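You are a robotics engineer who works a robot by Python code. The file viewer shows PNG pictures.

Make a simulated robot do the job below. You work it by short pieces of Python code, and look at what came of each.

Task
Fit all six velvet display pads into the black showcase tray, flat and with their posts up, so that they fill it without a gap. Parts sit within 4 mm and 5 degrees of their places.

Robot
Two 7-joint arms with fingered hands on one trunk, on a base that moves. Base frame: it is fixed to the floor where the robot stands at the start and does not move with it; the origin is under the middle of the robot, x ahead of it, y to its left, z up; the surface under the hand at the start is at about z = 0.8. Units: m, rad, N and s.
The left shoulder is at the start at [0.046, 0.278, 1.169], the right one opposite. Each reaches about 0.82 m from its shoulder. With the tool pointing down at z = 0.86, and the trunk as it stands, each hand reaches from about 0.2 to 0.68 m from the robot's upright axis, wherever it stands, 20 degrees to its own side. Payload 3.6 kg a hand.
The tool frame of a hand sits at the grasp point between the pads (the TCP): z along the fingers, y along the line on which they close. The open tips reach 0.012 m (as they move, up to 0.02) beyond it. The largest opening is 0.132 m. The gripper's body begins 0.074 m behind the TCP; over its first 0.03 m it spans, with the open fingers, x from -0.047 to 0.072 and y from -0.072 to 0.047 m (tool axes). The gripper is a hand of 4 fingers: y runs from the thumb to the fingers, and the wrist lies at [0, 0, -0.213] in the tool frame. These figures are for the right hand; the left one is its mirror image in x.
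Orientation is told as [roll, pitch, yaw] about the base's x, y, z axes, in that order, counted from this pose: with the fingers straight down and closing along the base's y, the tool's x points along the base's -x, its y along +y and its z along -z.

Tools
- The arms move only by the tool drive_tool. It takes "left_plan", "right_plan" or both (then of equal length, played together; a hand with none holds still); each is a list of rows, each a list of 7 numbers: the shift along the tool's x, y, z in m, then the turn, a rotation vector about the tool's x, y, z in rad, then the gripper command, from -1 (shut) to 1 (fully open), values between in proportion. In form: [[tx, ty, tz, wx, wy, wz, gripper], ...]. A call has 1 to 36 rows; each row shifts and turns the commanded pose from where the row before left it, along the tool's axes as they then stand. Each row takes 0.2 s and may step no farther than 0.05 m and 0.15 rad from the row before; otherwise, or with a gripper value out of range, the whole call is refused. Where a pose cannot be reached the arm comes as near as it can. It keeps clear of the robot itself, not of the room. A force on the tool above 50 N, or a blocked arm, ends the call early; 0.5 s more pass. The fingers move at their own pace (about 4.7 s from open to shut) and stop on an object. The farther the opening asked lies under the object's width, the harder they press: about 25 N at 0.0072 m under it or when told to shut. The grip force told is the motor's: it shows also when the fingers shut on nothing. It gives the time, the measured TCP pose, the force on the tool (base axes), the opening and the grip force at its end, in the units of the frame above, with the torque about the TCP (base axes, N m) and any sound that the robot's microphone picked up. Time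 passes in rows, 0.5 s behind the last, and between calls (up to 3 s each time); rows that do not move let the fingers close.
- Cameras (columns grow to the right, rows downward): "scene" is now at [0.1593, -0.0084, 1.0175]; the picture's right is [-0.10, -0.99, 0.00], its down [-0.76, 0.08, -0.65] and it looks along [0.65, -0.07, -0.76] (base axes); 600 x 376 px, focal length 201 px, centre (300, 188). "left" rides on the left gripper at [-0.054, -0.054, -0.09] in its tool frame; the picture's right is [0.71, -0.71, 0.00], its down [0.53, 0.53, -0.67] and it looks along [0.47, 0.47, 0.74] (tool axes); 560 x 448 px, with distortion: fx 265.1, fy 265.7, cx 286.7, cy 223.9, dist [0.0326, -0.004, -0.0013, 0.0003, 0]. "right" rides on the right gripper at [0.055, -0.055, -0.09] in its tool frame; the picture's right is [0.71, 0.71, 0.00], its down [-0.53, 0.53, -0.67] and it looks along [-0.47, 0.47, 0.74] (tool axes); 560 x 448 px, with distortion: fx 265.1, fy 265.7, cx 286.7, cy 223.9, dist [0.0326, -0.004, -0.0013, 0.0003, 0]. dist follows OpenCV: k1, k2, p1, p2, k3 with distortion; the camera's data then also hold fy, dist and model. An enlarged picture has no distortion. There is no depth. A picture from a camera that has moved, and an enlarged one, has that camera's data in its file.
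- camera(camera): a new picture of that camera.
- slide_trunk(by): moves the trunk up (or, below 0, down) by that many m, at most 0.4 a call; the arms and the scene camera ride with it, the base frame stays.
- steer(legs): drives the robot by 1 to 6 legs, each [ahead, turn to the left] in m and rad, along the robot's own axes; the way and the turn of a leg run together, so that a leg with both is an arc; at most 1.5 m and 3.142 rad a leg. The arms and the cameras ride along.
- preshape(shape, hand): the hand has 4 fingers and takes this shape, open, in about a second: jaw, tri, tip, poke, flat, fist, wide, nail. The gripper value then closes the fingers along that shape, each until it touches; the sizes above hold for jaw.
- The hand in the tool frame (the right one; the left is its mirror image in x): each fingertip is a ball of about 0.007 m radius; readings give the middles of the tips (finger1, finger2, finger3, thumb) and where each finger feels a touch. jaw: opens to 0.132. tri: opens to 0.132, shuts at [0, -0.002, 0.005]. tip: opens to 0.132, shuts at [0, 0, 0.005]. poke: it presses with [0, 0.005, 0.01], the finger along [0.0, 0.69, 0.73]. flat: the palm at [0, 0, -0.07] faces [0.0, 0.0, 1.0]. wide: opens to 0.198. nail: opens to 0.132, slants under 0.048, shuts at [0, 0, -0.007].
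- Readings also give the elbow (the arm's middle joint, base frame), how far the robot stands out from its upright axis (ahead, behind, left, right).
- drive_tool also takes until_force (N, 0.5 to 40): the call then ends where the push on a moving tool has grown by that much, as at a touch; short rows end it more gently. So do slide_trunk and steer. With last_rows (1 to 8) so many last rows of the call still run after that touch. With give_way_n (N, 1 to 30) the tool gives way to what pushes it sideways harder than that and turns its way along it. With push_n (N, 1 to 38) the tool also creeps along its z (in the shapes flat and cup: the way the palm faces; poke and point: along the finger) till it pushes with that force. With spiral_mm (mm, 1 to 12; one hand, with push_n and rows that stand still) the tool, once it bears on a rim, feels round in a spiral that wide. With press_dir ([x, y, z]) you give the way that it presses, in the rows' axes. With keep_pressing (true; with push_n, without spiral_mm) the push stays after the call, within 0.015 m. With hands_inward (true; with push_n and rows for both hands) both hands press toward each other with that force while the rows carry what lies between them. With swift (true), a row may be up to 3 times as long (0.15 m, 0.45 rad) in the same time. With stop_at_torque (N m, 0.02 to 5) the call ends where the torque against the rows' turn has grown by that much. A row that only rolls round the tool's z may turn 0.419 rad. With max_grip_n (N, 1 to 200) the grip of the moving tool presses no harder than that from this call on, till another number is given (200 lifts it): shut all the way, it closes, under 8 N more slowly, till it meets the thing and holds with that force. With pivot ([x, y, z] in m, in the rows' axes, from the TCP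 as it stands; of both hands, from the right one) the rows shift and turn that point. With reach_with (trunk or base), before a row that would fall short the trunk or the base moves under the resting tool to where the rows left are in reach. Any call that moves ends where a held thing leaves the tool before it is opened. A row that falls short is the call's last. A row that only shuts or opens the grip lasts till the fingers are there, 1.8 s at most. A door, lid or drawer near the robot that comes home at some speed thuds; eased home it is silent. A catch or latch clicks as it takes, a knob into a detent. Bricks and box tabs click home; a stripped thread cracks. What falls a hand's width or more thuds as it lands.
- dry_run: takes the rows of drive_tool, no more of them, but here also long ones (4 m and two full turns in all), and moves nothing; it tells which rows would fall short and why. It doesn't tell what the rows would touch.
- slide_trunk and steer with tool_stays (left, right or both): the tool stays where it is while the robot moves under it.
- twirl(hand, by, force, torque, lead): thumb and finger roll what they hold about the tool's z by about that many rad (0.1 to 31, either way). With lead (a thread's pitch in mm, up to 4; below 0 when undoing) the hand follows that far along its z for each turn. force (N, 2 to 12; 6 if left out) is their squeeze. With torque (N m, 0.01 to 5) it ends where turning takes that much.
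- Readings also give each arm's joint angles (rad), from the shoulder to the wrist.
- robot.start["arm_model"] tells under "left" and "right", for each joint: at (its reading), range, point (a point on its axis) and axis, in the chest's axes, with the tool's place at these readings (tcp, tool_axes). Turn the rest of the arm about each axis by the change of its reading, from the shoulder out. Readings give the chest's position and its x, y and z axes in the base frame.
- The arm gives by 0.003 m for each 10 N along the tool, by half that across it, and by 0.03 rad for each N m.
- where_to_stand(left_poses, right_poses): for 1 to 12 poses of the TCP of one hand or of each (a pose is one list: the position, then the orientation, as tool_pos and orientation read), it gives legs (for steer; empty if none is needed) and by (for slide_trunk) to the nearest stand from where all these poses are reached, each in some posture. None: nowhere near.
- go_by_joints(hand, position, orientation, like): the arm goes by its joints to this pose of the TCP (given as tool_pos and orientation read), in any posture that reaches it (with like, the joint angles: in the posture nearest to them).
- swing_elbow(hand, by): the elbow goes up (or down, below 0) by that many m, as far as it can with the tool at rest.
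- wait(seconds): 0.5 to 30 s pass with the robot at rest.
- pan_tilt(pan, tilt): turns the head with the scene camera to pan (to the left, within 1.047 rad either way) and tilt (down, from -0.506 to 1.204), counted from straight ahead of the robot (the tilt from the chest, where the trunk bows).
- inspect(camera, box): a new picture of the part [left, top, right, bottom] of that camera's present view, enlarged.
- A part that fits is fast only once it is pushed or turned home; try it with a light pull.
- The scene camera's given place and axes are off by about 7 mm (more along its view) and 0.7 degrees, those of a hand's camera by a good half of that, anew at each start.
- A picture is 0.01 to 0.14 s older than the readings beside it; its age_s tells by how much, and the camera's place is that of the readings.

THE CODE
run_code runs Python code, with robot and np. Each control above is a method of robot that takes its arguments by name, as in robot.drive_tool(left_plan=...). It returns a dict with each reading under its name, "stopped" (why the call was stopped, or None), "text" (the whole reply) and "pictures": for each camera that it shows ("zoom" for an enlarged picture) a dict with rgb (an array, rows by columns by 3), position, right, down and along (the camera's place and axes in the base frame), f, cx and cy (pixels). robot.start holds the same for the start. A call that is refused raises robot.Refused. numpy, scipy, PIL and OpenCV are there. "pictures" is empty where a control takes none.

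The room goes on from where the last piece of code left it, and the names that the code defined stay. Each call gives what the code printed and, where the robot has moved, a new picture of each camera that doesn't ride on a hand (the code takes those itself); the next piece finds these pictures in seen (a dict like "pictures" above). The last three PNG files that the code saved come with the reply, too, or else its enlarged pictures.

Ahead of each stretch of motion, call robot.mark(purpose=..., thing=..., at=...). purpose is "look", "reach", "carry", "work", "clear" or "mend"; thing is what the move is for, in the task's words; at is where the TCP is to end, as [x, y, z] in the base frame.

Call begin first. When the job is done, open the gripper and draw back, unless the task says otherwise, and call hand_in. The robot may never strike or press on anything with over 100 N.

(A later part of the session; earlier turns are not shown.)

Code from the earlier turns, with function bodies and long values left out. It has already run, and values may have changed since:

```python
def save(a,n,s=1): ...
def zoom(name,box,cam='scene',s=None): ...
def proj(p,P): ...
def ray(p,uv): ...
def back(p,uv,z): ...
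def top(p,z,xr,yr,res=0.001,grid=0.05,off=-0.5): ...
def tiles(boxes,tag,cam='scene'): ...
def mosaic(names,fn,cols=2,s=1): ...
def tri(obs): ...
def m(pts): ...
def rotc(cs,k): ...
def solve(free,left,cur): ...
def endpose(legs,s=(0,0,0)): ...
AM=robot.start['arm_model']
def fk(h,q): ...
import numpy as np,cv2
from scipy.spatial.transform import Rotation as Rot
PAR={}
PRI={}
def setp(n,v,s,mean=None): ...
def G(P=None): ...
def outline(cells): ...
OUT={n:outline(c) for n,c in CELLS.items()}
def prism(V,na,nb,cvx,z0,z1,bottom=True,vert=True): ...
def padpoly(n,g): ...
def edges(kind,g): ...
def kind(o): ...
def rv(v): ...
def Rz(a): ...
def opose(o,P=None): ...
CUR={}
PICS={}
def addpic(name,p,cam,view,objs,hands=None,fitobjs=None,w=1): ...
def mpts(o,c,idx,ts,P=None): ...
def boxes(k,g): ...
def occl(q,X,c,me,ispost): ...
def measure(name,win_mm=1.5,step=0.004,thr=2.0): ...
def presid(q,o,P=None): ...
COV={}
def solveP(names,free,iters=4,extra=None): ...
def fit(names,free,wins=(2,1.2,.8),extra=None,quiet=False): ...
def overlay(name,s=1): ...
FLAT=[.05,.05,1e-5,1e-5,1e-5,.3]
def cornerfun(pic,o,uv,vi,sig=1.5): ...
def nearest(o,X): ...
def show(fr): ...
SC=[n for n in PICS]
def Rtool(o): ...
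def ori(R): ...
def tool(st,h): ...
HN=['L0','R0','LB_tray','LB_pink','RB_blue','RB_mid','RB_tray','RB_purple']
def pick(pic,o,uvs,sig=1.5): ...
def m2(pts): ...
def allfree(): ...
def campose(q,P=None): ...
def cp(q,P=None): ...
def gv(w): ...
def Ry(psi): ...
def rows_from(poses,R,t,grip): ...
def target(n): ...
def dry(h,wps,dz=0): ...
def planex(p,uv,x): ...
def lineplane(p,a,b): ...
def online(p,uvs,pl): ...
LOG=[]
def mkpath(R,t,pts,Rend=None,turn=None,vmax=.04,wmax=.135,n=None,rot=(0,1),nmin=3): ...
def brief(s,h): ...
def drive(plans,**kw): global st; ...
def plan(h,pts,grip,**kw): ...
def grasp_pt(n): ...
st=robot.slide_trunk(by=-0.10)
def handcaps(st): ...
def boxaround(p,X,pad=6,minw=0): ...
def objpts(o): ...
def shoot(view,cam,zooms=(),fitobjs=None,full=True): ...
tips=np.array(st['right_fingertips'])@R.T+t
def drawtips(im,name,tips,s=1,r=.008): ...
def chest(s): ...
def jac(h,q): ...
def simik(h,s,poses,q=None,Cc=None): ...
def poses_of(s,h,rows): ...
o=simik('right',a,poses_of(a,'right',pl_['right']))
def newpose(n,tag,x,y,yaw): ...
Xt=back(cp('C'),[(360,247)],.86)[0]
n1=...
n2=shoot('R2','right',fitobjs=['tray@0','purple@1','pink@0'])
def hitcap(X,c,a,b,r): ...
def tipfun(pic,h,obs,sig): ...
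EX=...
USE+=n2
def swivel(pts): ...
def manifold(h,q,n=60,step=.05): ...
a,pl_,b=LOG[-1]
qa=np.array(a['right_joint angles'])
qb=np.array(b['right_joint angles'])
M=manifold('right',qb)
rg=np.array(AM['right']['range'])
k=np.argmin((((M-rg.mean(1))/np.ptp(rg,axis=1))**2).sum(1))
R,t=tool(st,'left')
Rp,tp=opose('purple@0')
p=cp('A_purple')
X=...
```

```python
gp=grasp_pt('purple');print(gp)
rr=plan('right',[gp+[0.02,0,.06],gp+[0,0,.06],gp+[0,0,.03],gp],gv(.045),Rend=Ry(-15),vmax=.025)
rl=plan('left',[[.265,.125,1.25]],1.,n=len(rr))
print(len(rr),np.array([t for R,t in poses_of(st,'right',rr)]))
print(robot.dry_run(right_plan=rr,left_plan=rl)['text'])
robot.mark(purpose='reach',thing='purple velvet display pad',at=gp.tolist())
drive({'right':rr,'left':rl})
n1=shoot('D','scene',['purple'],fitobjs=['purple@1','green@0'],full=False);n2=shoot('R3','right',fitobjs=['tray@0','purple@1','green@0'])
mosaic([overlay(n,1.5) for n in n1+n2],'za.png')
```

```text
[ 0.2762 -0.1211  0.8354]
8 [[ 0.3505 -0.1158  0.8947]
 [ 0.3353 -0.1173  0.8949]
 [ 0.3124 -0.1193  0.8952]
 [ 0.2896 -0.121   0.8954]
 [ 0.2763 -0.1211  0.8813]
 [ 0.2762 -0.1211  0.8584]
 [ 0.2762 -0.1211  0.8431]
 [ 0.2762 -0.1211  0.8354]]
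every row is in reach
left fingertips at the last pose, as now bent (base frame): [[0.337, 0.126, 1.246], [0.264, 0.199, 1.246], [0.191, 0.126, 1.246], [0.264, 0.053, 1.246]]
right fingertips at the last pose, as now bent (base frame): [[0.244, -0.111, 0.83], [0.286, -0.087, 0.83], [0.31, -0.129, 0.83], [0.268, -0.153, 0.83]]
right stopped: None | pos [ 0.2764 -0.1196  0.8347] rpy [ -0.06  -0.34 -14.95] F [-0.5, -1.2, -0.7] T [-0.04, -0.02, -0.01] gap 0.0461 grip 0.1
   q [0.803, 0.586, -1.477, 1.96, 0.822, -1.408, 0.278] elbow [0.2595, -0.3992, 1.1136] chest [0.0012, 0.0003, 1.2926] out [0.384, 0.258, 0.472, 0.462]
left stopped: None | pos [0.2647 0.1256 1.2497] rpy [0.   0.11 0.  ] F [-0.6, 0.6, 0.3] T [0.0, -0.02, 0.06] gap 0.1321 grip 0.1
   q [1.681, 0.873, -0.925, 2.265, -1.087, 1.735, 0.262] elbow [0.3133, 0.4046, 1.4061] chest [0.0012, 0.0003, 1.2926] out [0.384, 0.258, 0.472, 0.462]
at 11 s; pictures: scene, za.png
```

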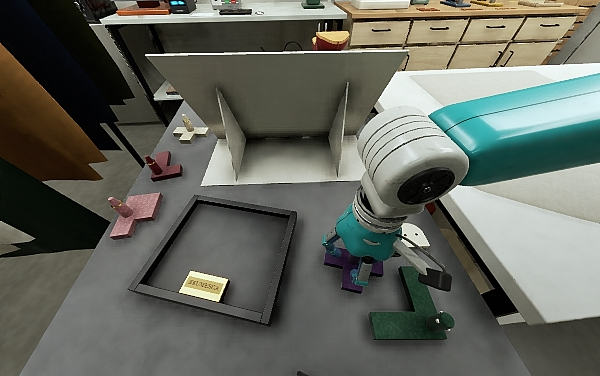

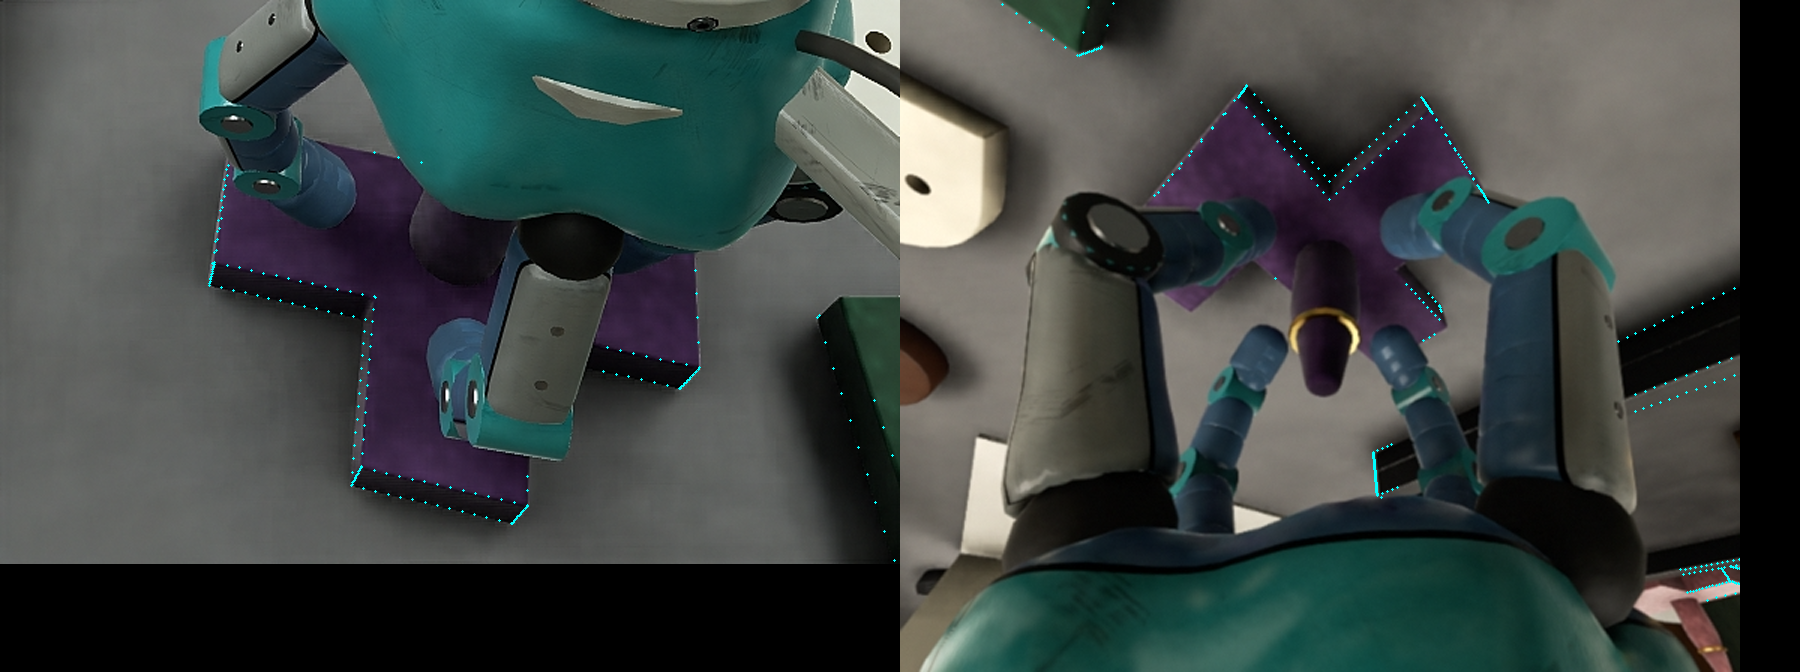

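```python
def refit(new,wins=(2,1),free=None):
    global USE
    for w in wins:
        for nm in new: measure(nm,w)
        solveP(USE+new,free or allfree(),extra=EX,iters=3)
    USE=USE+[n for n in new if n not in USE]
    for nm in new:
        q=PICS[nm];print(nm,{o:(len(M),round(float(np.median(np.abs(presid(q,o))/M[:,7])),2)) for o,M in q['meas'].items()},PAR['v_'+q['view']])
refit(n1+n2);show(['geom','m_right','m_scene','purple@1','tray@0'])
gp=grasp_pt('purple');R,t=tool(st,'right');print(gp-t)
d=R.T@(gp-t)*[1,1,0]
drive({'right':[[*d,0,0,0,-1],[0,0,0,0,0,0,-1]]+[[0,0,0,0,0,0,-1]]*4},max_grip_n=15);print(st['text'])
n1=shoot('E','scene',['purple'],fitobjs=['purple@1','green@0'],full=False);n2=shoot('R4','right',fitobjs=['tray@0','purple@1','green@0'])
mosaic([overlay(n,1.5) for n in n1+n2],'za.png')
```

```text
D_0 {'purple@1': (78, 0.12), 'green@0': (6, 0.1)} [0.0002 0.0001 0.0001 0.0002 0.0001 0.0001]
R3 {'tray@0': (41, 0.23), 'purple@1': (66, 0.16), 'green@0': (7, 0.17)} [-0.      0.0001  0.0003 -0.     -0.0009  0.0011]
geom [ 0.0341  0.001   0.0132  0.0099  0.0858  0.1028  0.0111  0.0253  0.0251  0.0008  0.7988 -0.0002  0.01    0.009 ] +- [0.1 0.  0.1 0.  0.2 0.2 0.  0.1 0.1 0.  1.5 0.1 0.  0.1]
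m_right [-0.      0.0054  0.0019 -0.0027 -0.0051 -0.0003  0.0014 -0.0057  0.0001] +- [0.6 1.1 1.3 1.5 2.3 2.3 1.4 1.2 1.4]
m_scene [ 0.0069  0.0047 -0.0074  0.0094 -0.0013  0.0022 -0.0036  0.0019 -0.0017] +- [0.8 1.1 1.5 1.6 2.1 2.4 1.6 0.6 1.6]
purple@1 [ 0.2762 -0.1211 -0.      0.      0.     -0.3207] +- [0.5 0.4 0.  0.  0.  3.1]
tray@0 [ 0.3205  0.1074 -0.     -0.     -0.     -0.3027] +- [0.8 0.5 0.  0.  0.  3. ]
[-0.0002 -0.0015  0.0007]
right stopped: None | pos [ 0.2768 -0.1203  0.8343] rpy [ -0.17  -0.34 -14.95] F [0.0, 0.2, -0.1] T [-0.03, 0.0, 0.01] gap 0.0158 grip 15.4
   q [0.803, 0.588, -1.477, 1.96, 0.822, -1.407, 0.276] elbow [0.2599, -0.402, 1.115] chest [0.0012, 0.0003, 1.2926] out [0.384, 0.258, 0.472, 0.463]
clock: 12.8
left_tool_pos: [0.2649, 0.1257, 1.2496]
left_orientation: [0.0, 0.002, 0.0]
left_contact_force: [0.0, -0.2, -0.5]
left_mean force: [-0.17, -0.14, 0.03]
left_wrist_torque: [0.04, 0.0, 0.03]
left_finger_gap: 0.1321
left_finger_force: 0.0
left_shape: jaw
left_fingertips: [[-0.0733, 0.0008, 0.0056], [0.0, 0.0732, 0.0045], [0.0727, -0.0001, 0.0051], [0.0, -0.0731, 0.0046]]
left_joint angles: [1.682, 0.874, -0.925, 2.265, -1.087, 1.735, 0.262]
left_elbow: [0.3133, 0.4046, 1.4061]
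right_tool_pos: [0.2768, -0.1203, 0.8343]
right_orientation: [-0.003, -0.006, -0.261]
right_contact_force: [0.0, 0.2, -0.1]
right_mean force: [0.11, -0.07, 0.22]
right_wrist_torque: [-0.03, 0.0, 0.01]
right_finger_gap: 0.0158
right_finger_force: 15.4
right_shape: jaw
right_fingertips: [[0.0151, -0.0001, 0.0056], [0.0004, 0.0152, 0.0054], [-0.0139, 0.0, 0.0051], [0.0001, -0.013, 0.0049]]
right_touch: [[0.0117, 0.0, 0.0057], [0.0003, 0.0112, 0.0052], [-0.0086, 0.0002, 0.0054], [-0.0003, -0.0089, 0.0047]]
right_joint angles: [0.803, 0.588, -1.477, 1.96, 0.822, -1.407, 0.276]
right_elbow: [0.2599, -0.402, 1.115]
right joints allow a turn about the tool's z of: [3.84, -4.363]
trunk travel left (down, up): [-0.57, 0.106]
robot x, y, heading: [0.0006, 0.0006, -0.001]
stands out: [0.384, 0.258, 0.472, 0.463]
chest position: [0.0012, 0.0003, 1.2926]
chest axes: [[1.0, 0.0001, -0.0036], [-0.0001, 1.0, 0.0], [0.0036, 0.0, 1.0]]
head pan, tilt: [-0.101, 0.862]
at 13 s; pictures: scene, za.png
```

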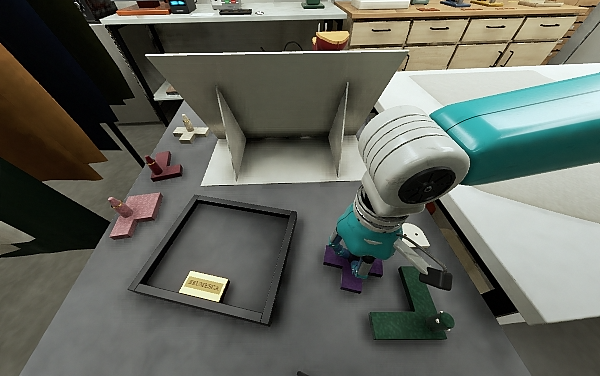

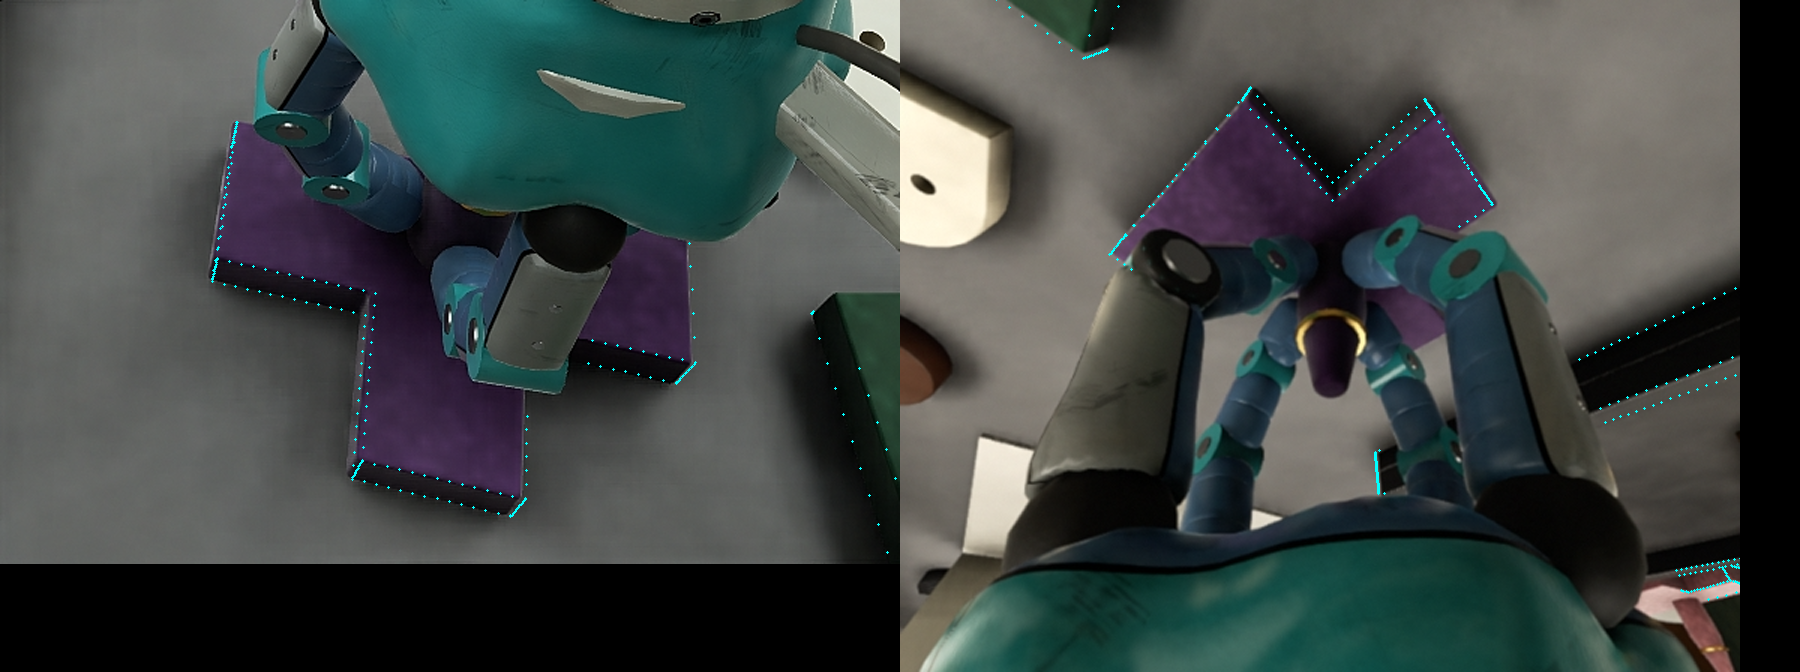

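```python
def setfree(n,tag,R,t,sig=(.01,.01,.01,.1,.1,.2)):
    z=R[:,2];ax=np.cross([0,0,1],z);s=np.linalg.norm(ax);w=ax/s*np.arcsin(s) if s>1e-9 else np.zeros(3);Y=rv(w).T@R
    k=n+'@'+tag;setp(k,[t[0],t[1],t[2]-G()['zt'],w[0],w[1],np.arctan2(Y[1,0],Y[0,0])],sig);CUR[n]=k;return k
def swapobj(names,old,new):
    for nm in names:
        q=PICS[nm];q['objs']=[new if o==old else o for o in q['objs']];q['fit']=[new if o==old else o for o in q['fit']]
HOLD={}
def sethold(n,h):
    R,t=tool(st,h);Ro,to=opose(CUR[n]);HOLD[n]=(R.T@Ro,R.T@(to-t));print('in hand',HOLD[n][1],'axis',HOLD[n][0][:,2],'yaw',np.degrees(np.arctan2(HOLD[n][0][1,0],HOLD[n][0][0,0])).round(2))
def tool_for(n,dz=0,dxy=(0,0)):
    Ro,to=target(n);to=to+opose(CUR['tray'])[0]@[*dxy,dz];R=Ro@HOLD[n][0].T;return R,to-R@HOLD[n][1]
def predict(n,h,tag):
    R,t=tool(st,h);return setfree(n,tag,R@HOLD[n][0],t+R@HOLD[n][1])
def err(n):
    Rt,tt=opose(CUR['tray']);Ro,to=opose(CUR[n]);Rg,tg=target(n);V=np.c_[padpoly(n,G()),np.zeros(len(OUT[n][0]))]
    D=((V@Ro.T+to)-(V@Rg.T+tg))@Rt*1000
    print(n,'err mm (tray axes)',(Rt.T@(to-tg)*1000).round(2),'rot deg',np.degrees(Rt.T@Rot.from_matrix(Ro@Rg.T).as_rotvec()).round(2),'corner dx',D[:,0].min().round(2),D[:,0].max().round(2),'dy',D[:,1].min().round(2),D[:,1].max().round(2),'dz',D[:,2].min().round(1),D[:,2].max().round(1),'sd',(COV.get(CUR[n],np.zeros(6))*1000).round(1))
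v=PAR['purple@1'];k=newpose('purple','g',v[0],v[1],v[5]);swapobj(n1+n2,'purple@1',k)
fit(n1+n2,[k,'v_E','v_R4'],wins=(2,1));sethold('purple','right')
HOV=G()['rim']-G()['floor']+.007
Rg,tg=tool_for('purple',HOV);R,t=tool(st,'right');zc=t[2]+.052
rows=plan('right',[[t[0],t[1],zc-.02],[t[0],t[1],zc],[tg[0],tg[1],zc],tg],-1,Rend=Rg,turn=-88,rot=(.1,.93));print(len(rows),tg)
d=robot.dry_run(right_plan=rows);print(d['text'])
if 'every row' in d['text']:
    robot.mark(purpose='carry',thing='purple velvet display pad',at=tool_for('purple')[1].tolist())
    drive({'right':rows})
    k=predict('purple','right','h1')
    n1=shoot('F','scene',['purple','tray'],fitobjs=[k,'tray@0'],full=False);n2=shoot('R5','right',fitobjs=['tray@0',k])
    mosaic([overlay(n,1.5) for n in n1+n2],'za.png')
```

```text
E_0 {'purple@g': (75, 0.13), 'green@0': (8, 0.15)}
R4 {'tray@0': (42, 0.21), 'purple@g': (52, 0.22), 'green@0': (8, 0.15)}
in hand [ 0.0004 -0.0001  0.0355] axis [-0.006 -0.003 -1.   ] yaw -176.17
15 [0.2729 0.0685 0.8666]
every row is in reach
right fingertips at the last pose, as now bent (base frame): [[0.277, 0.082, 0.863], [0.288, 0.063, 0.863], [0.27, 0.053, 0.863], [0.26, 0.07, 0.863]]
right stopped: None | pos [0.2726 0.0666 0.8675] rpy [  -0.23   -0.29 -103.93] F [0.2, -0.2, -1.4] T [-0.04, 0.02, -0.01] gap 0.0158 grip 15.2
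   q [0.686, -0.058, -1.176, 1.518, 0.614, -1.752, 1.688] elbow [0.2201, -0.216, 1.0572] chest [0.0001, -0.0004, 1.2918] out [0.384, 0.258, 0.472, 0.35]
at 16 s; pictures: scene, za.png
```

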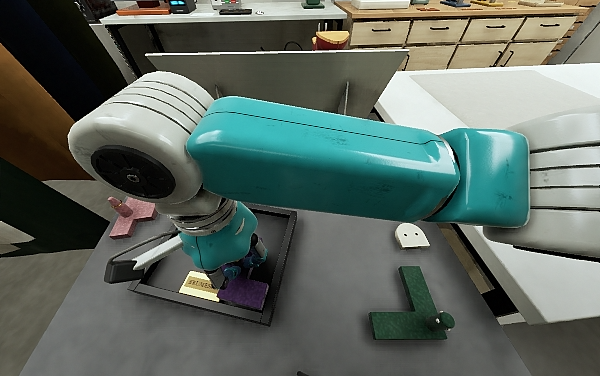

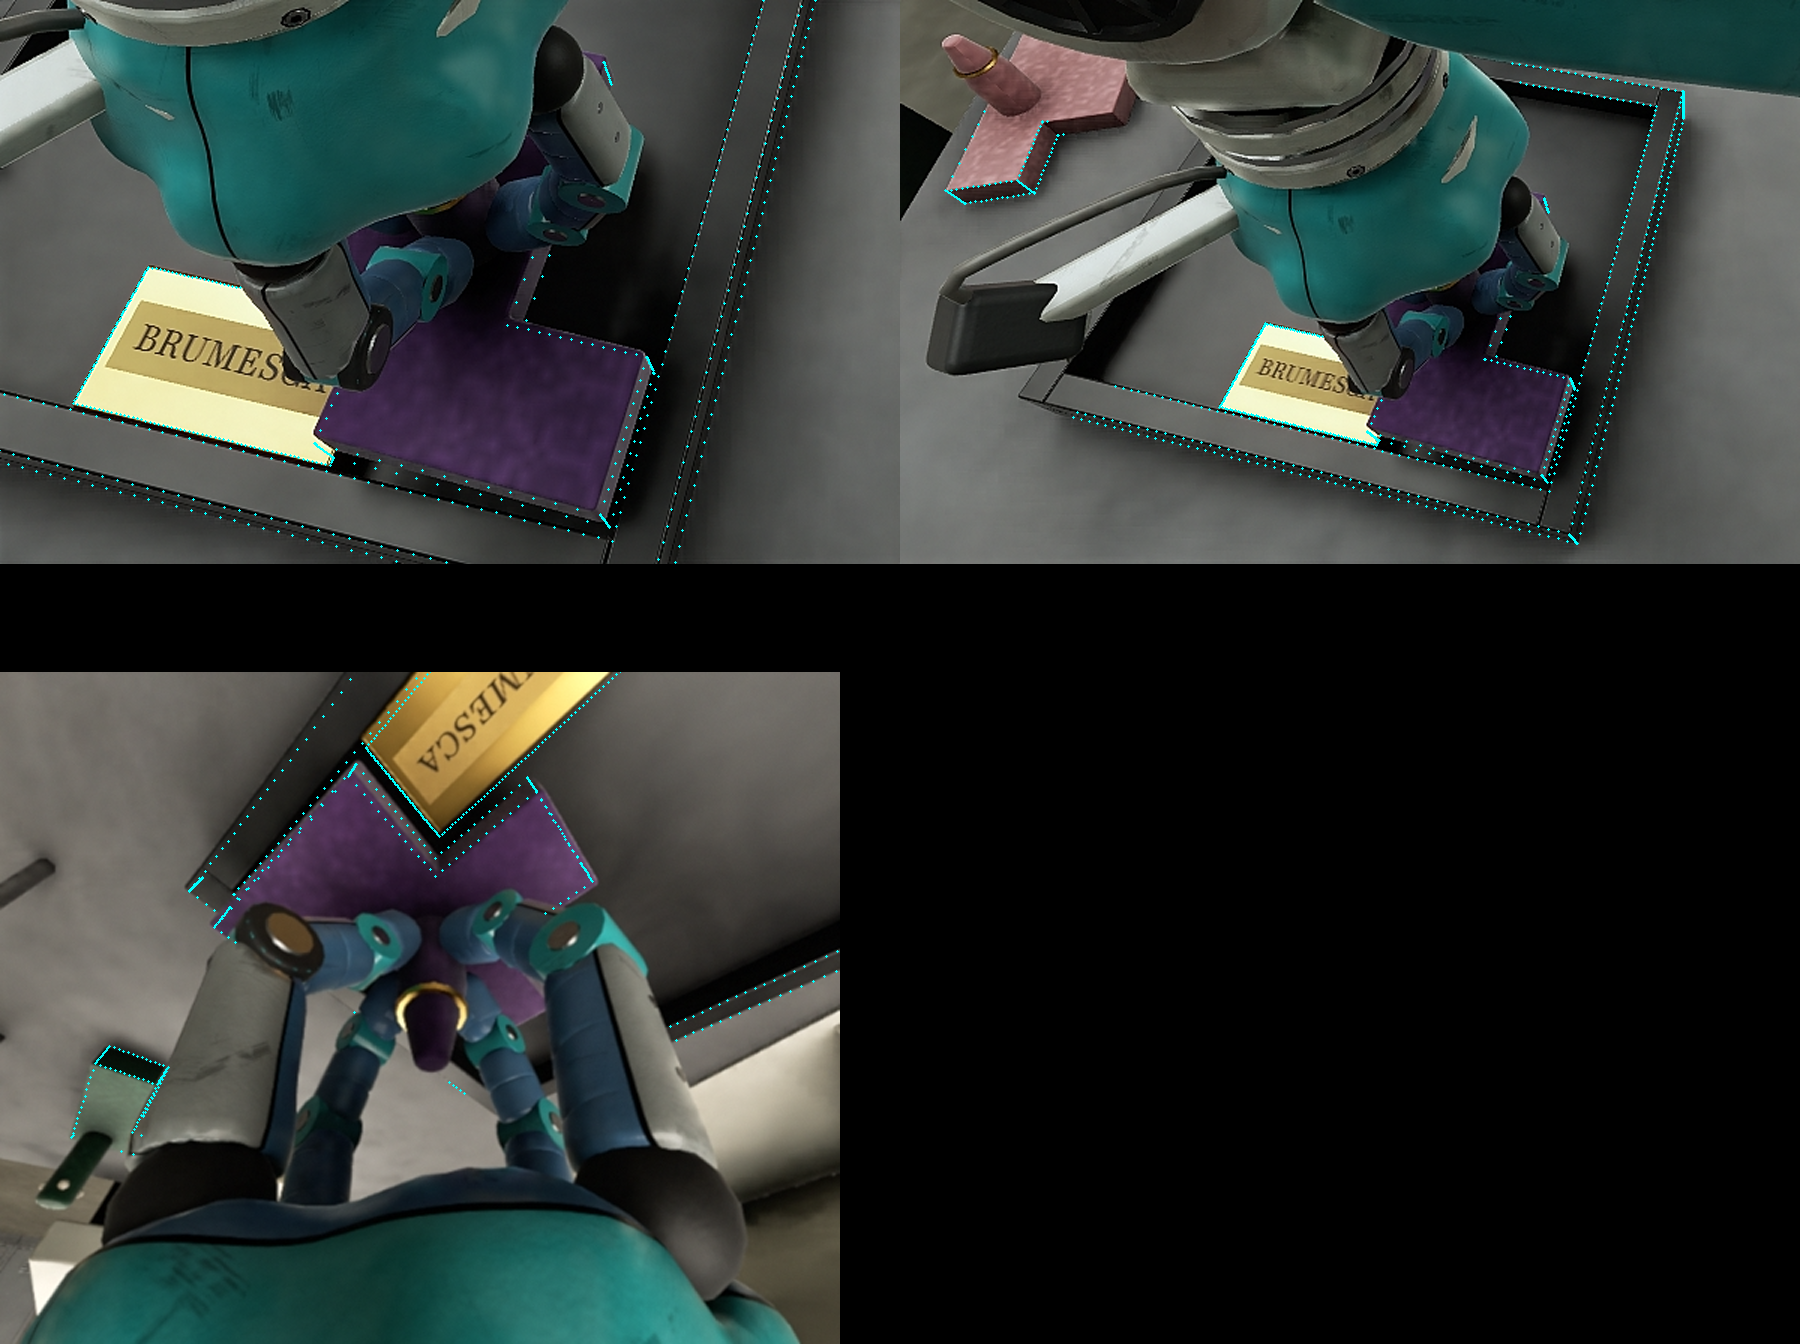

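```python
fit(n1+n2,[k,'v_F','v_R5'],wins=(2.5,1.5),quiet=True)
refit(n1+n2,wins=(1.2,.8));err('purple');sethold('purple','right');show(['m_right','m_scene','tray@0','geom'])
mosaic([overlay(n,1.5) for n in [n1[0]]+n2],'za.png')
for a,pl_,b in LOG:
    for h in pl_:
        o=simik(h,a,poses_of(a,h,pl_[h]));qb=np.array(b[h+'_joint angles']);M=manifold(h,qb);rg=np.array(AM[h]['range']);kk=np.argmin((((M-rg.mean(1))/np.ptp(rg,axis=1))**2).sum(1))
        print(h,'from %.1f real %.1f minnorm %.1f midn %.1f'%tuple(swivel(fk(h,q)[2]) for q in(a[h+'_joint angles'],qb,o[-1][0],M[kk])), 'pos err',(tool(b,h)[1]-poses_of(a,h,pl_[h])[-1][1])*1000)
```

```text
F_0 {'purple@h1': (68, 0.1), 'tray@0': (186, 0.07)} [ 0.0001  0.0001 -0.      0.0003 -0.0002  0.0006]
F_1 {'purple@h1': (68, 0.09), 'tray@0': (292, 0.09)} [ 0.0001  0.0001 -0.      0.0003 -0.0002  0.0006]
R5 {'tray@0': (93, 0.19), 'purple@h1': (57, 0.11)} [0.0001 0.0002 0.0012 0.     0.0007 0.0011]
purple err mm (tray axes) [ 1.4  -1.63 24.42] rot deg [-0.18  0.03 -1.27] corner dx 0.3 2.52 dy -2.74 -0.51 dz 24.3 24.6 sd [0.5 0.4 0.4 6.3 6.3 3.1]
in hand [0.001  0.0007 0.0345] axis [-0.0019 -0.0033 -1.    ] yaw -175.37
m_right [-0.0001  0.0056  0.0029 -0.0008 -0.0035 -0.0001 -0.0003 -0.0056 -0.0015] +- [0.5 1.  1.2 1.4 2.  2.  1.3 1.1 1.3]
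m_scene [ 0.0068  0.0047 -0.0077  0.0093 -0.0018  0.0019 -0.0042  0.0021 -0.0017] +- [0.7 1.  1.4 1.5 1.9 2.1 1.5 0.6 1.5]
tray@0 [ 0.3203  0.108  -0.     -0.     -0.     -0.302 ] +- [0.5 0.4 0.  0.  0.  2.6]
geom [ 0.0341  0.0009  0.0133  0.0099  0.0859  0.1029  0.0112  0.0254  0.0252  0.0007  0.7986 -0.0001  0.01    0.009 ] +- [0.1 0.  0.1 0.  0.1 0.2 0.  0.1 0.1 0.  1.5 0.1 0.  0.1]
right from -109.4 real -101.2 minnorm -110.2 midn -97.5 pos err [-1.2704 -1.4072  0.963 ]
right from -101.2 real -105.3 minnorm -105.0 midn -103.5 pos err [ 0.155   1.5016 -0.726 ]
left from 100.3 real 89.1 minnorm 99.5 midn 79.3 pos err [-0.3  0.6 -0.3]
right from -105.3 real -105.2 minnorm -105.2 midn -103.4 pos err [ 0.5769  0.8445 -0.4029]
right from -105.2 real -140.6 minnorm -140.0 midn -121.8 pos err [-0.3432 -1.9121  0.8942]
at 16 s; pictures: za.png
```

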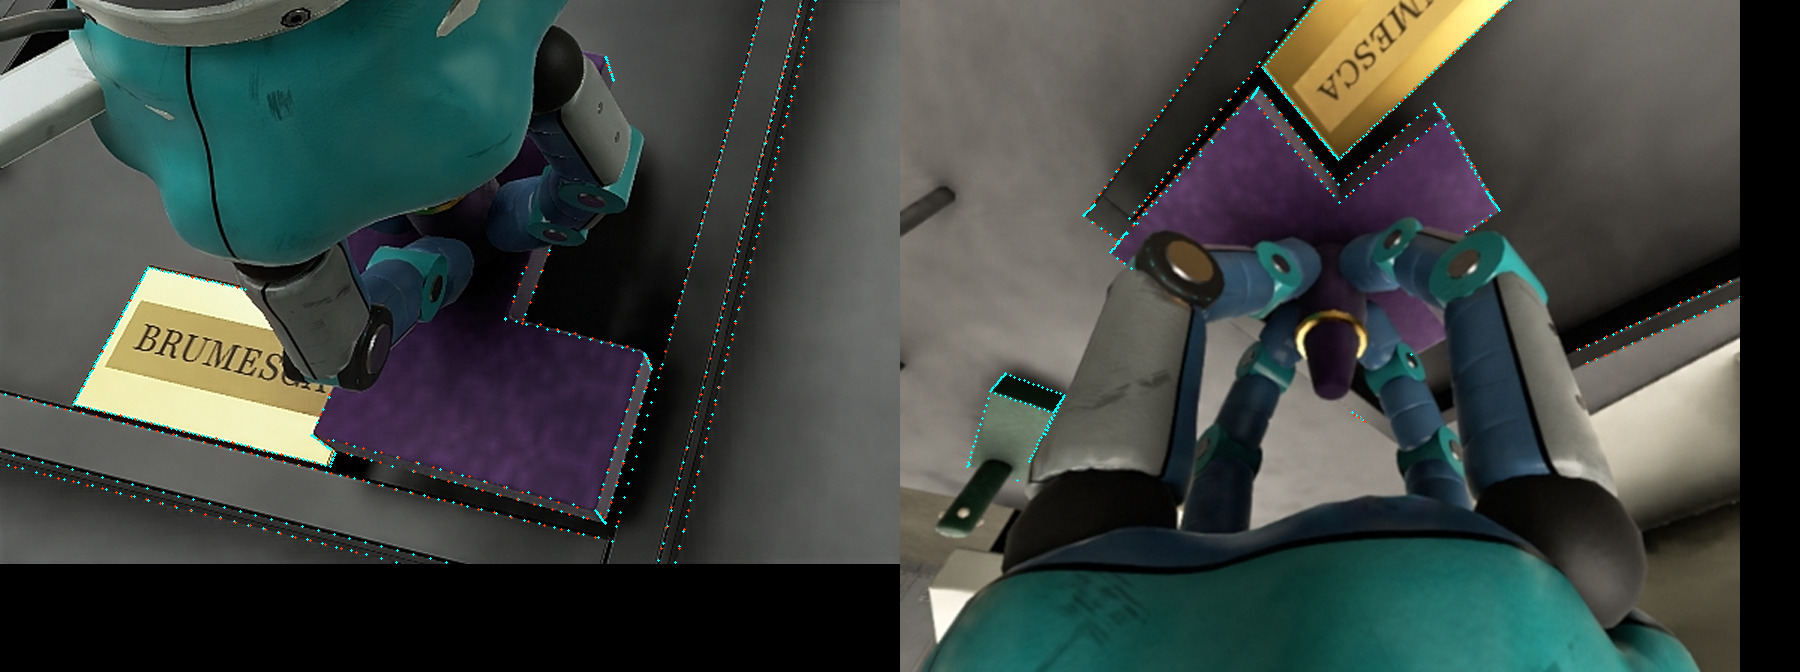

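```python
CNT=[0]
def look(n,h,zooms=None,showim=True,others=None):
    CNT[0]+=1;k=predict(n,h,'h%d'%(CNT[0]+1));a='S%d'%(CNT[0]+10);b='H%d'%(CNT[0]+10)
    fo=[k,CUR['tray']]+[o for o in CUR.values() if '@T' in o]+(others or [])
    n1=shoot(a,'scene',zooms or [n,'tray'],fitobjs=fo,full=False);n2=shoot(b,h,[(130,0,430,240)],fitobjs=fo)
    fit(n1+n2,[k,'v_'+a,'v_'+b],wins=(2.5,1.5,1,.8),quiet=True)
    for nm in n1+n2:
        q=PICS[nm];print('  ',nm,{kind(o):(len(M),round(float(np.median(np.abs(presid(q,o))/M[:,7])),2)) for o,M in q['meas'].items()},(PAR['v_'+q['view']]*1000).round(1))
    err(n);sethold(n,h)
    if showim: mosaic([overlay(n1[0],1.4),overlay(n2[1],1.4)],'za.png')
    return n1+n2
def nudge(n,h,dz,dxy=(0,0),nrows=3,**kw):
    Rg,tg=tool_for(n,dz,dxy);R,t=tool(st,h);w=Rot.from_matrix(R.T@Rg).as_rotvec()
    fs=np.linspace(0,1,nrows+1)[1:];fl=np.minimum(1,fs*2)
    poses=[(R@rv(w*a),t+(tg-t)*[a,a,f]) for f,a in zip(fs,fl)]
    return drive({h:rows_from(poses,R,t,-1)},**kw)
RIM=G()['rim']-G()['floor']
nudge('purple','right',RIM+.003,(.0005,0))
nn=look('purple','right')
```

```text
right stopped: None | pos [0.2725 0.0691 0.8616] rpy [  -0.4     0.29 -102.67] F [0.2, -0.2, -1.1] T [0.0, 0.01, -0.01] gap 0.0158 grip 14.9
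   q [0.684, -0.058, -1.185, 1.503, 0.613, -1.723, 1.662] elbow [0.2205, -0.2144, 1.0548] chest [0.0002, -0.0003, 1.2918] out [0.384, 0.258, 0.472, 0.35]
   S11_0 {'purple': (68, 0.08), 'tray': (187, 0.06)} [ 0.   0.2 -0.3  0.9  0.1  0.4]
   S11_1 {'purple': (67, 0.08), 'tray': (280, 0.08)} [ 0.   0.2 -0.3  0.9  0.1  0.4]
   H11 {'purple': (57, 0.13), 'tray': (106, 0.17)} [ 0.7 -1.1  0.9  0.3  1.3  1.4]
   H11_0 {'purple': (57, 0.11), 'tray': (61, 0.04)} [ 0.7 -1.1  0.9  0.3  1.3  1.4]
purple err mm (tray axes) [ 0.65  0.83 18.  ] rot deg [0.25 0.6  0.01] corner dx 0.64 0.66 dy 0.82 0.84 dz 17.4 18.6 sd [0.1 0.1 0.3 5.3 5.3 1.5]
in hand [0.0008 0.001  0.035 ] axis [-0.0002  0.0031 -1.    ] yaw -175.38
at 17 s; pictures: scene, za.png
```

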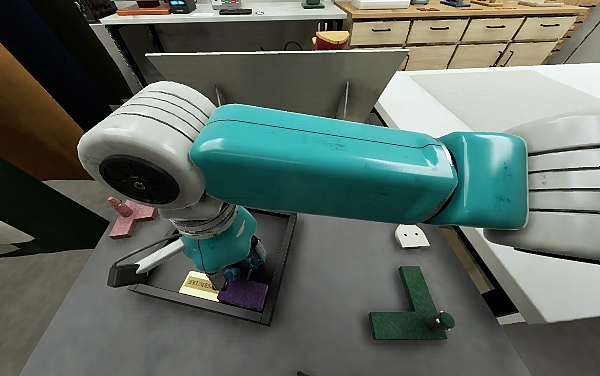

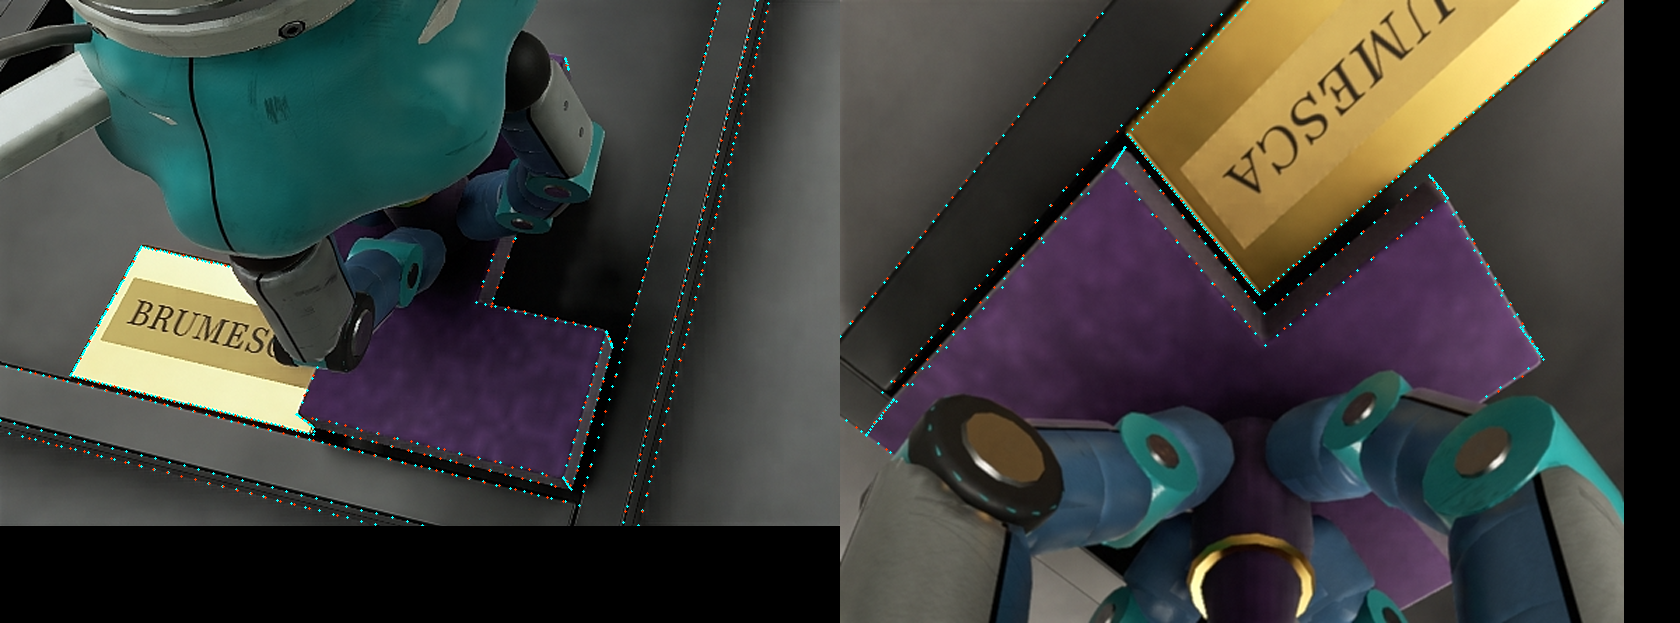

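```python
def insert(n,h,dxy=(0,0),extra=.003,gain=1.,F=4,yaw=True):
    Rt,tt=opose(CUR['tray']);Ro,to=opose(CUR[n]);Rg,tg=target(n);R,t=tool(st,h)
    d=tg+Rt@[*dxy,0]-to;D=-d[2]+extra;lat=np.r_[d[:2]*gain,0]
    a=Rot.from_matrix(Rg@Ro.T).as_rotvec()[2]*gain*yaw
    N=int(np.ceil(D/.003));poses=[(Rz(a)@R,to+Rz(a)@(t-to)+lat+[0,0,-D*(i+.5)/(N-.5)]) for i in range(N)]
    drive({h:rows_from(poses,R,t,-1)},until_force=F)
insert('purple','right',extra=.004,gain=.8)
nn=look('purple','right')
```

```text
right stopped: stopped in row 8 (right hand): the force on the tool changed by as much as was asked; the commanded pose now lies on the row's line, as far along as the tool got | pos [0.2723 0.0694 0.845 ] rpy [  -0.52    0.29 -102.67] F [-0.6, 0.3, -0.2] T [0.0, -0.01, 0.02] gap 0.0163 grip 14.6
   q [0.665, -0.061, -1.201, 1.459, 0.595, -1.679, 1.644] elbow [0.2143, -0.2152, 1.053] chest [-0.0001, -0.0005, 1.2918] out [0.383, 0.258, 0.472, 0.35]
   S12_0 {'purple': (52, 0.19), 'tray': (187, 0.07)} [ 0.2  0.3 -0.   0.8 -0.2  0.9]
   S12_1 {'purple': (52, 0.17), 'tray': (240, 0.11)} [ 0.2  0.3 -0.   0.8 -0.2  0.9]
   H12 {'purple': (41, 0.11), 'tray': (121, 0.19)} [ 1.5 -0.6  0.5 -0.2  1.4  1.1]
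   H12_0 {'purple': (44, 0.11), 'tray': (61, 0.11)} [ 1.5 -0.6  0.5 -0.2  1.4  1.1]
purple err mm (tray axes) [0.6  0.4  0.58] rot deg [-0.73 -0.37 -0.37] corner dx 0.28 0.93 dy 0.08 0.72 dz -0.2 1.1 sd [0.1 0.1 0.3 6.1 6.3 1.6]
in hand [0.0001 0.0012 0.0358] axis [ 0.0182 -0.0144 -0.9997] yaw -174.99
at 20 s; pictures: scene, za.png
```

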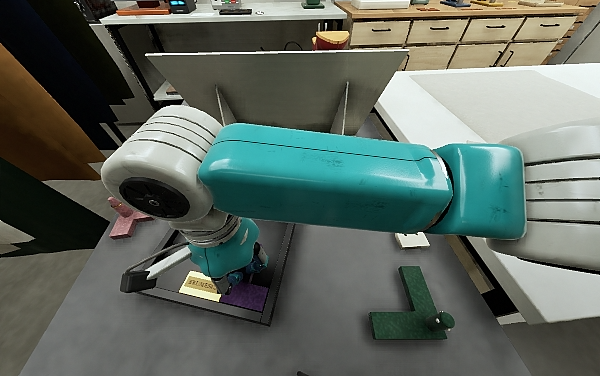

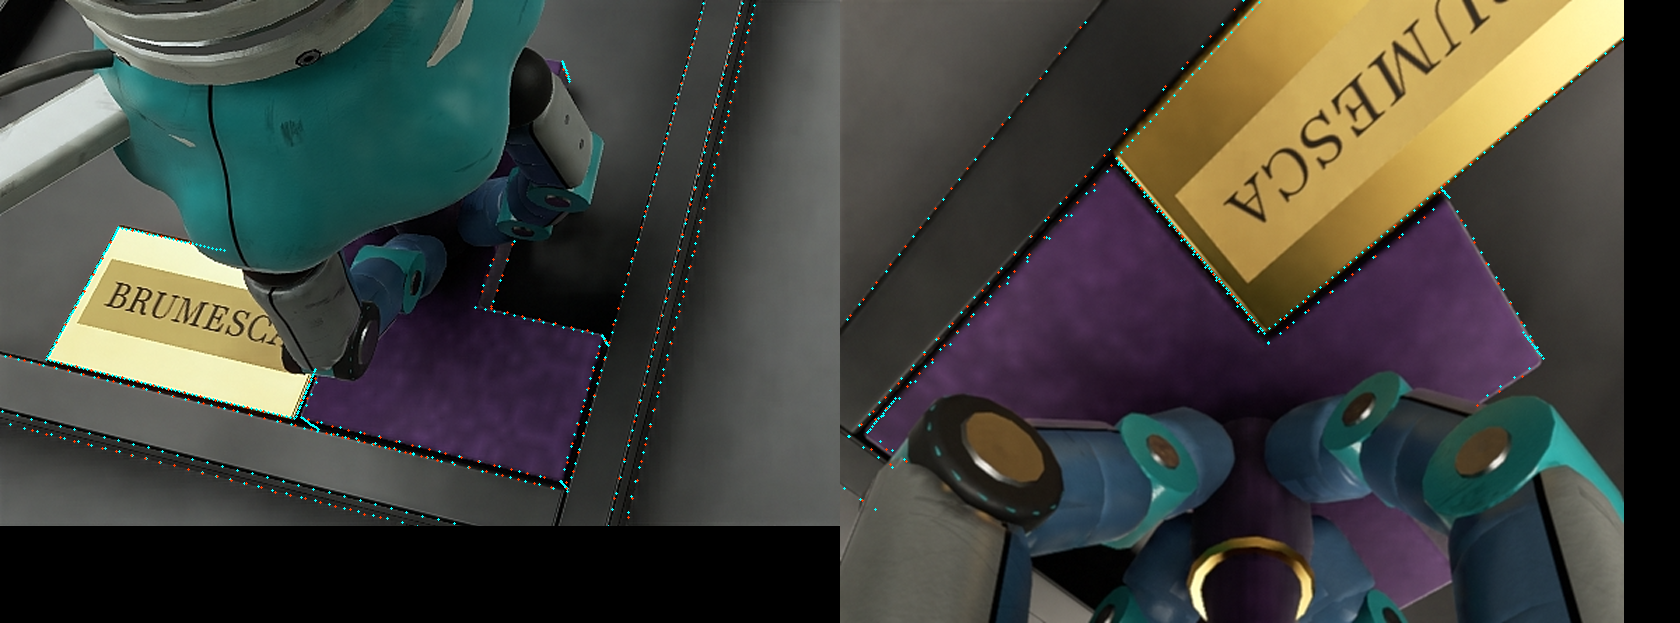

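```python
PAR['geom'][12]=.0107;PRI['geom'][0][12]=.0107;RIM=G()['rim']-G()['floor']
def settray(n):
    Rt,tt=opose(CUR['tray']);Ro,to=opose(CUR[n]);p=Rt.T@(to-tt);Y=Rt.T@Ro;CNT[0]+=1
    k='%s@T%d'%(n,CNT[0]);setp(k,[p[0],p[1],G()['floor'],0,0,np.arctan2(Y[1,0],Y[0,0])],[.005,.005,.0003,.002,.002,.1]);CUR[n]=k;return k
def release(n,h,w=.038):
    R,t=tool(st,h);robot.mark(purpose='clear',thing=n+' velvet display pad',at=(t+[0,0,.06]).tolist())
    drive({h:[[0,0,0,0,0,0,gv(w)]]})
gp=grasp_pt('green');R,t=tool(st,'right')
def togreen():
    R,t=tool(st,'right')
    return plan('right',[t+[0,0,.04],t+[0,0,.065],[.29,-.12,.91],gp+[0.01,0,.065],gp+[0,0,.05]],gv(.045),Rend=Ry(-70),rot=(.15,.9))
d=robot.dry_run(right_plan=togreen()+[[0,0,.05,0,0,0,0]]);print(d['text'])
if 'every row' in d['text']:
    release('purple','right');k=settray('purple')
    robot.mark(purpose='reach',thing='green velvet display pad',at=gp.tolist())
    drive({'right':togreen()})
    n1=shoot('G','scene',['purple','tray','green'],fitobjs=[k,'tray@0','green@0','pink@0'],full=False);n2=shoot('R6','right',fitobjs=['green@0'])
    fit(n1,[k,'v_G'],wins=(2,1));err('purple')
    mosaic([overlay(n,1.3) for n in n1+n2],'za.png')
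```

```text
every row is in reach
right fingertips at the last pose, as now bent (base frame): [[0.167, -0.195, 0.831], [0.185, -0.203, 0.832], [0.177, -0.22, 0.832], [0.16, -0.212, 0.831]]
right stopped: None | pos [0.2728 0.0692 0.8448] rpy [  -0.4     0.29 -102.67] F [-0.6, 1.1, -0.2] T [0.01, 0.04, -0.01] gap 0.0384 grip 0.0
   q [0.665, -0.061, -1.201, 1.459, 0.595, -1.677, 1.644] elbow [0.2166, -0.2183, 1.0525] chest [0.0001, -0.0004, 1.2918] out [0.384, 0.258, 0.472, 0.35]
right stopped: None | pos [ 0.1696 -0.2085  0.8865] rpy [  0.11  -0.11 -69.79] F [0.2, 0.0, -0.5] T [0.03, 0.0, -0.01] gap 0.0455 grip 0.1
   q [0.574, 0.909, -1.454, 2.487, 0.634, -1.573, 1.323] elbow [0.1826, -0.4983, 1.124] chest [0.0002, -0.0003, 1.292] out [0.384, 0.258, 0.472, 0.562]
G_0 {'purple@T3': (131, 0.16), 'tray@0': (201, 0.07)}
G_1 {'purple@T3': (132, 0.16), 'tray@0': (484, 0.15), 'pink@0': (121, 0.11)}
G_2 {'green@0': (120, 0.2)}
purple err mm (tray axes) [0.51 0.62 0.28] rot deg [-0.05  0.07 -0.09] corner dx 0.43 0.59 dy 0.55 0.7 dz 0.2 0.4 sd [0.1 0.1 0.2 1.8 1.8 1.1]
at 24 s; pictures: scene, za.png
```

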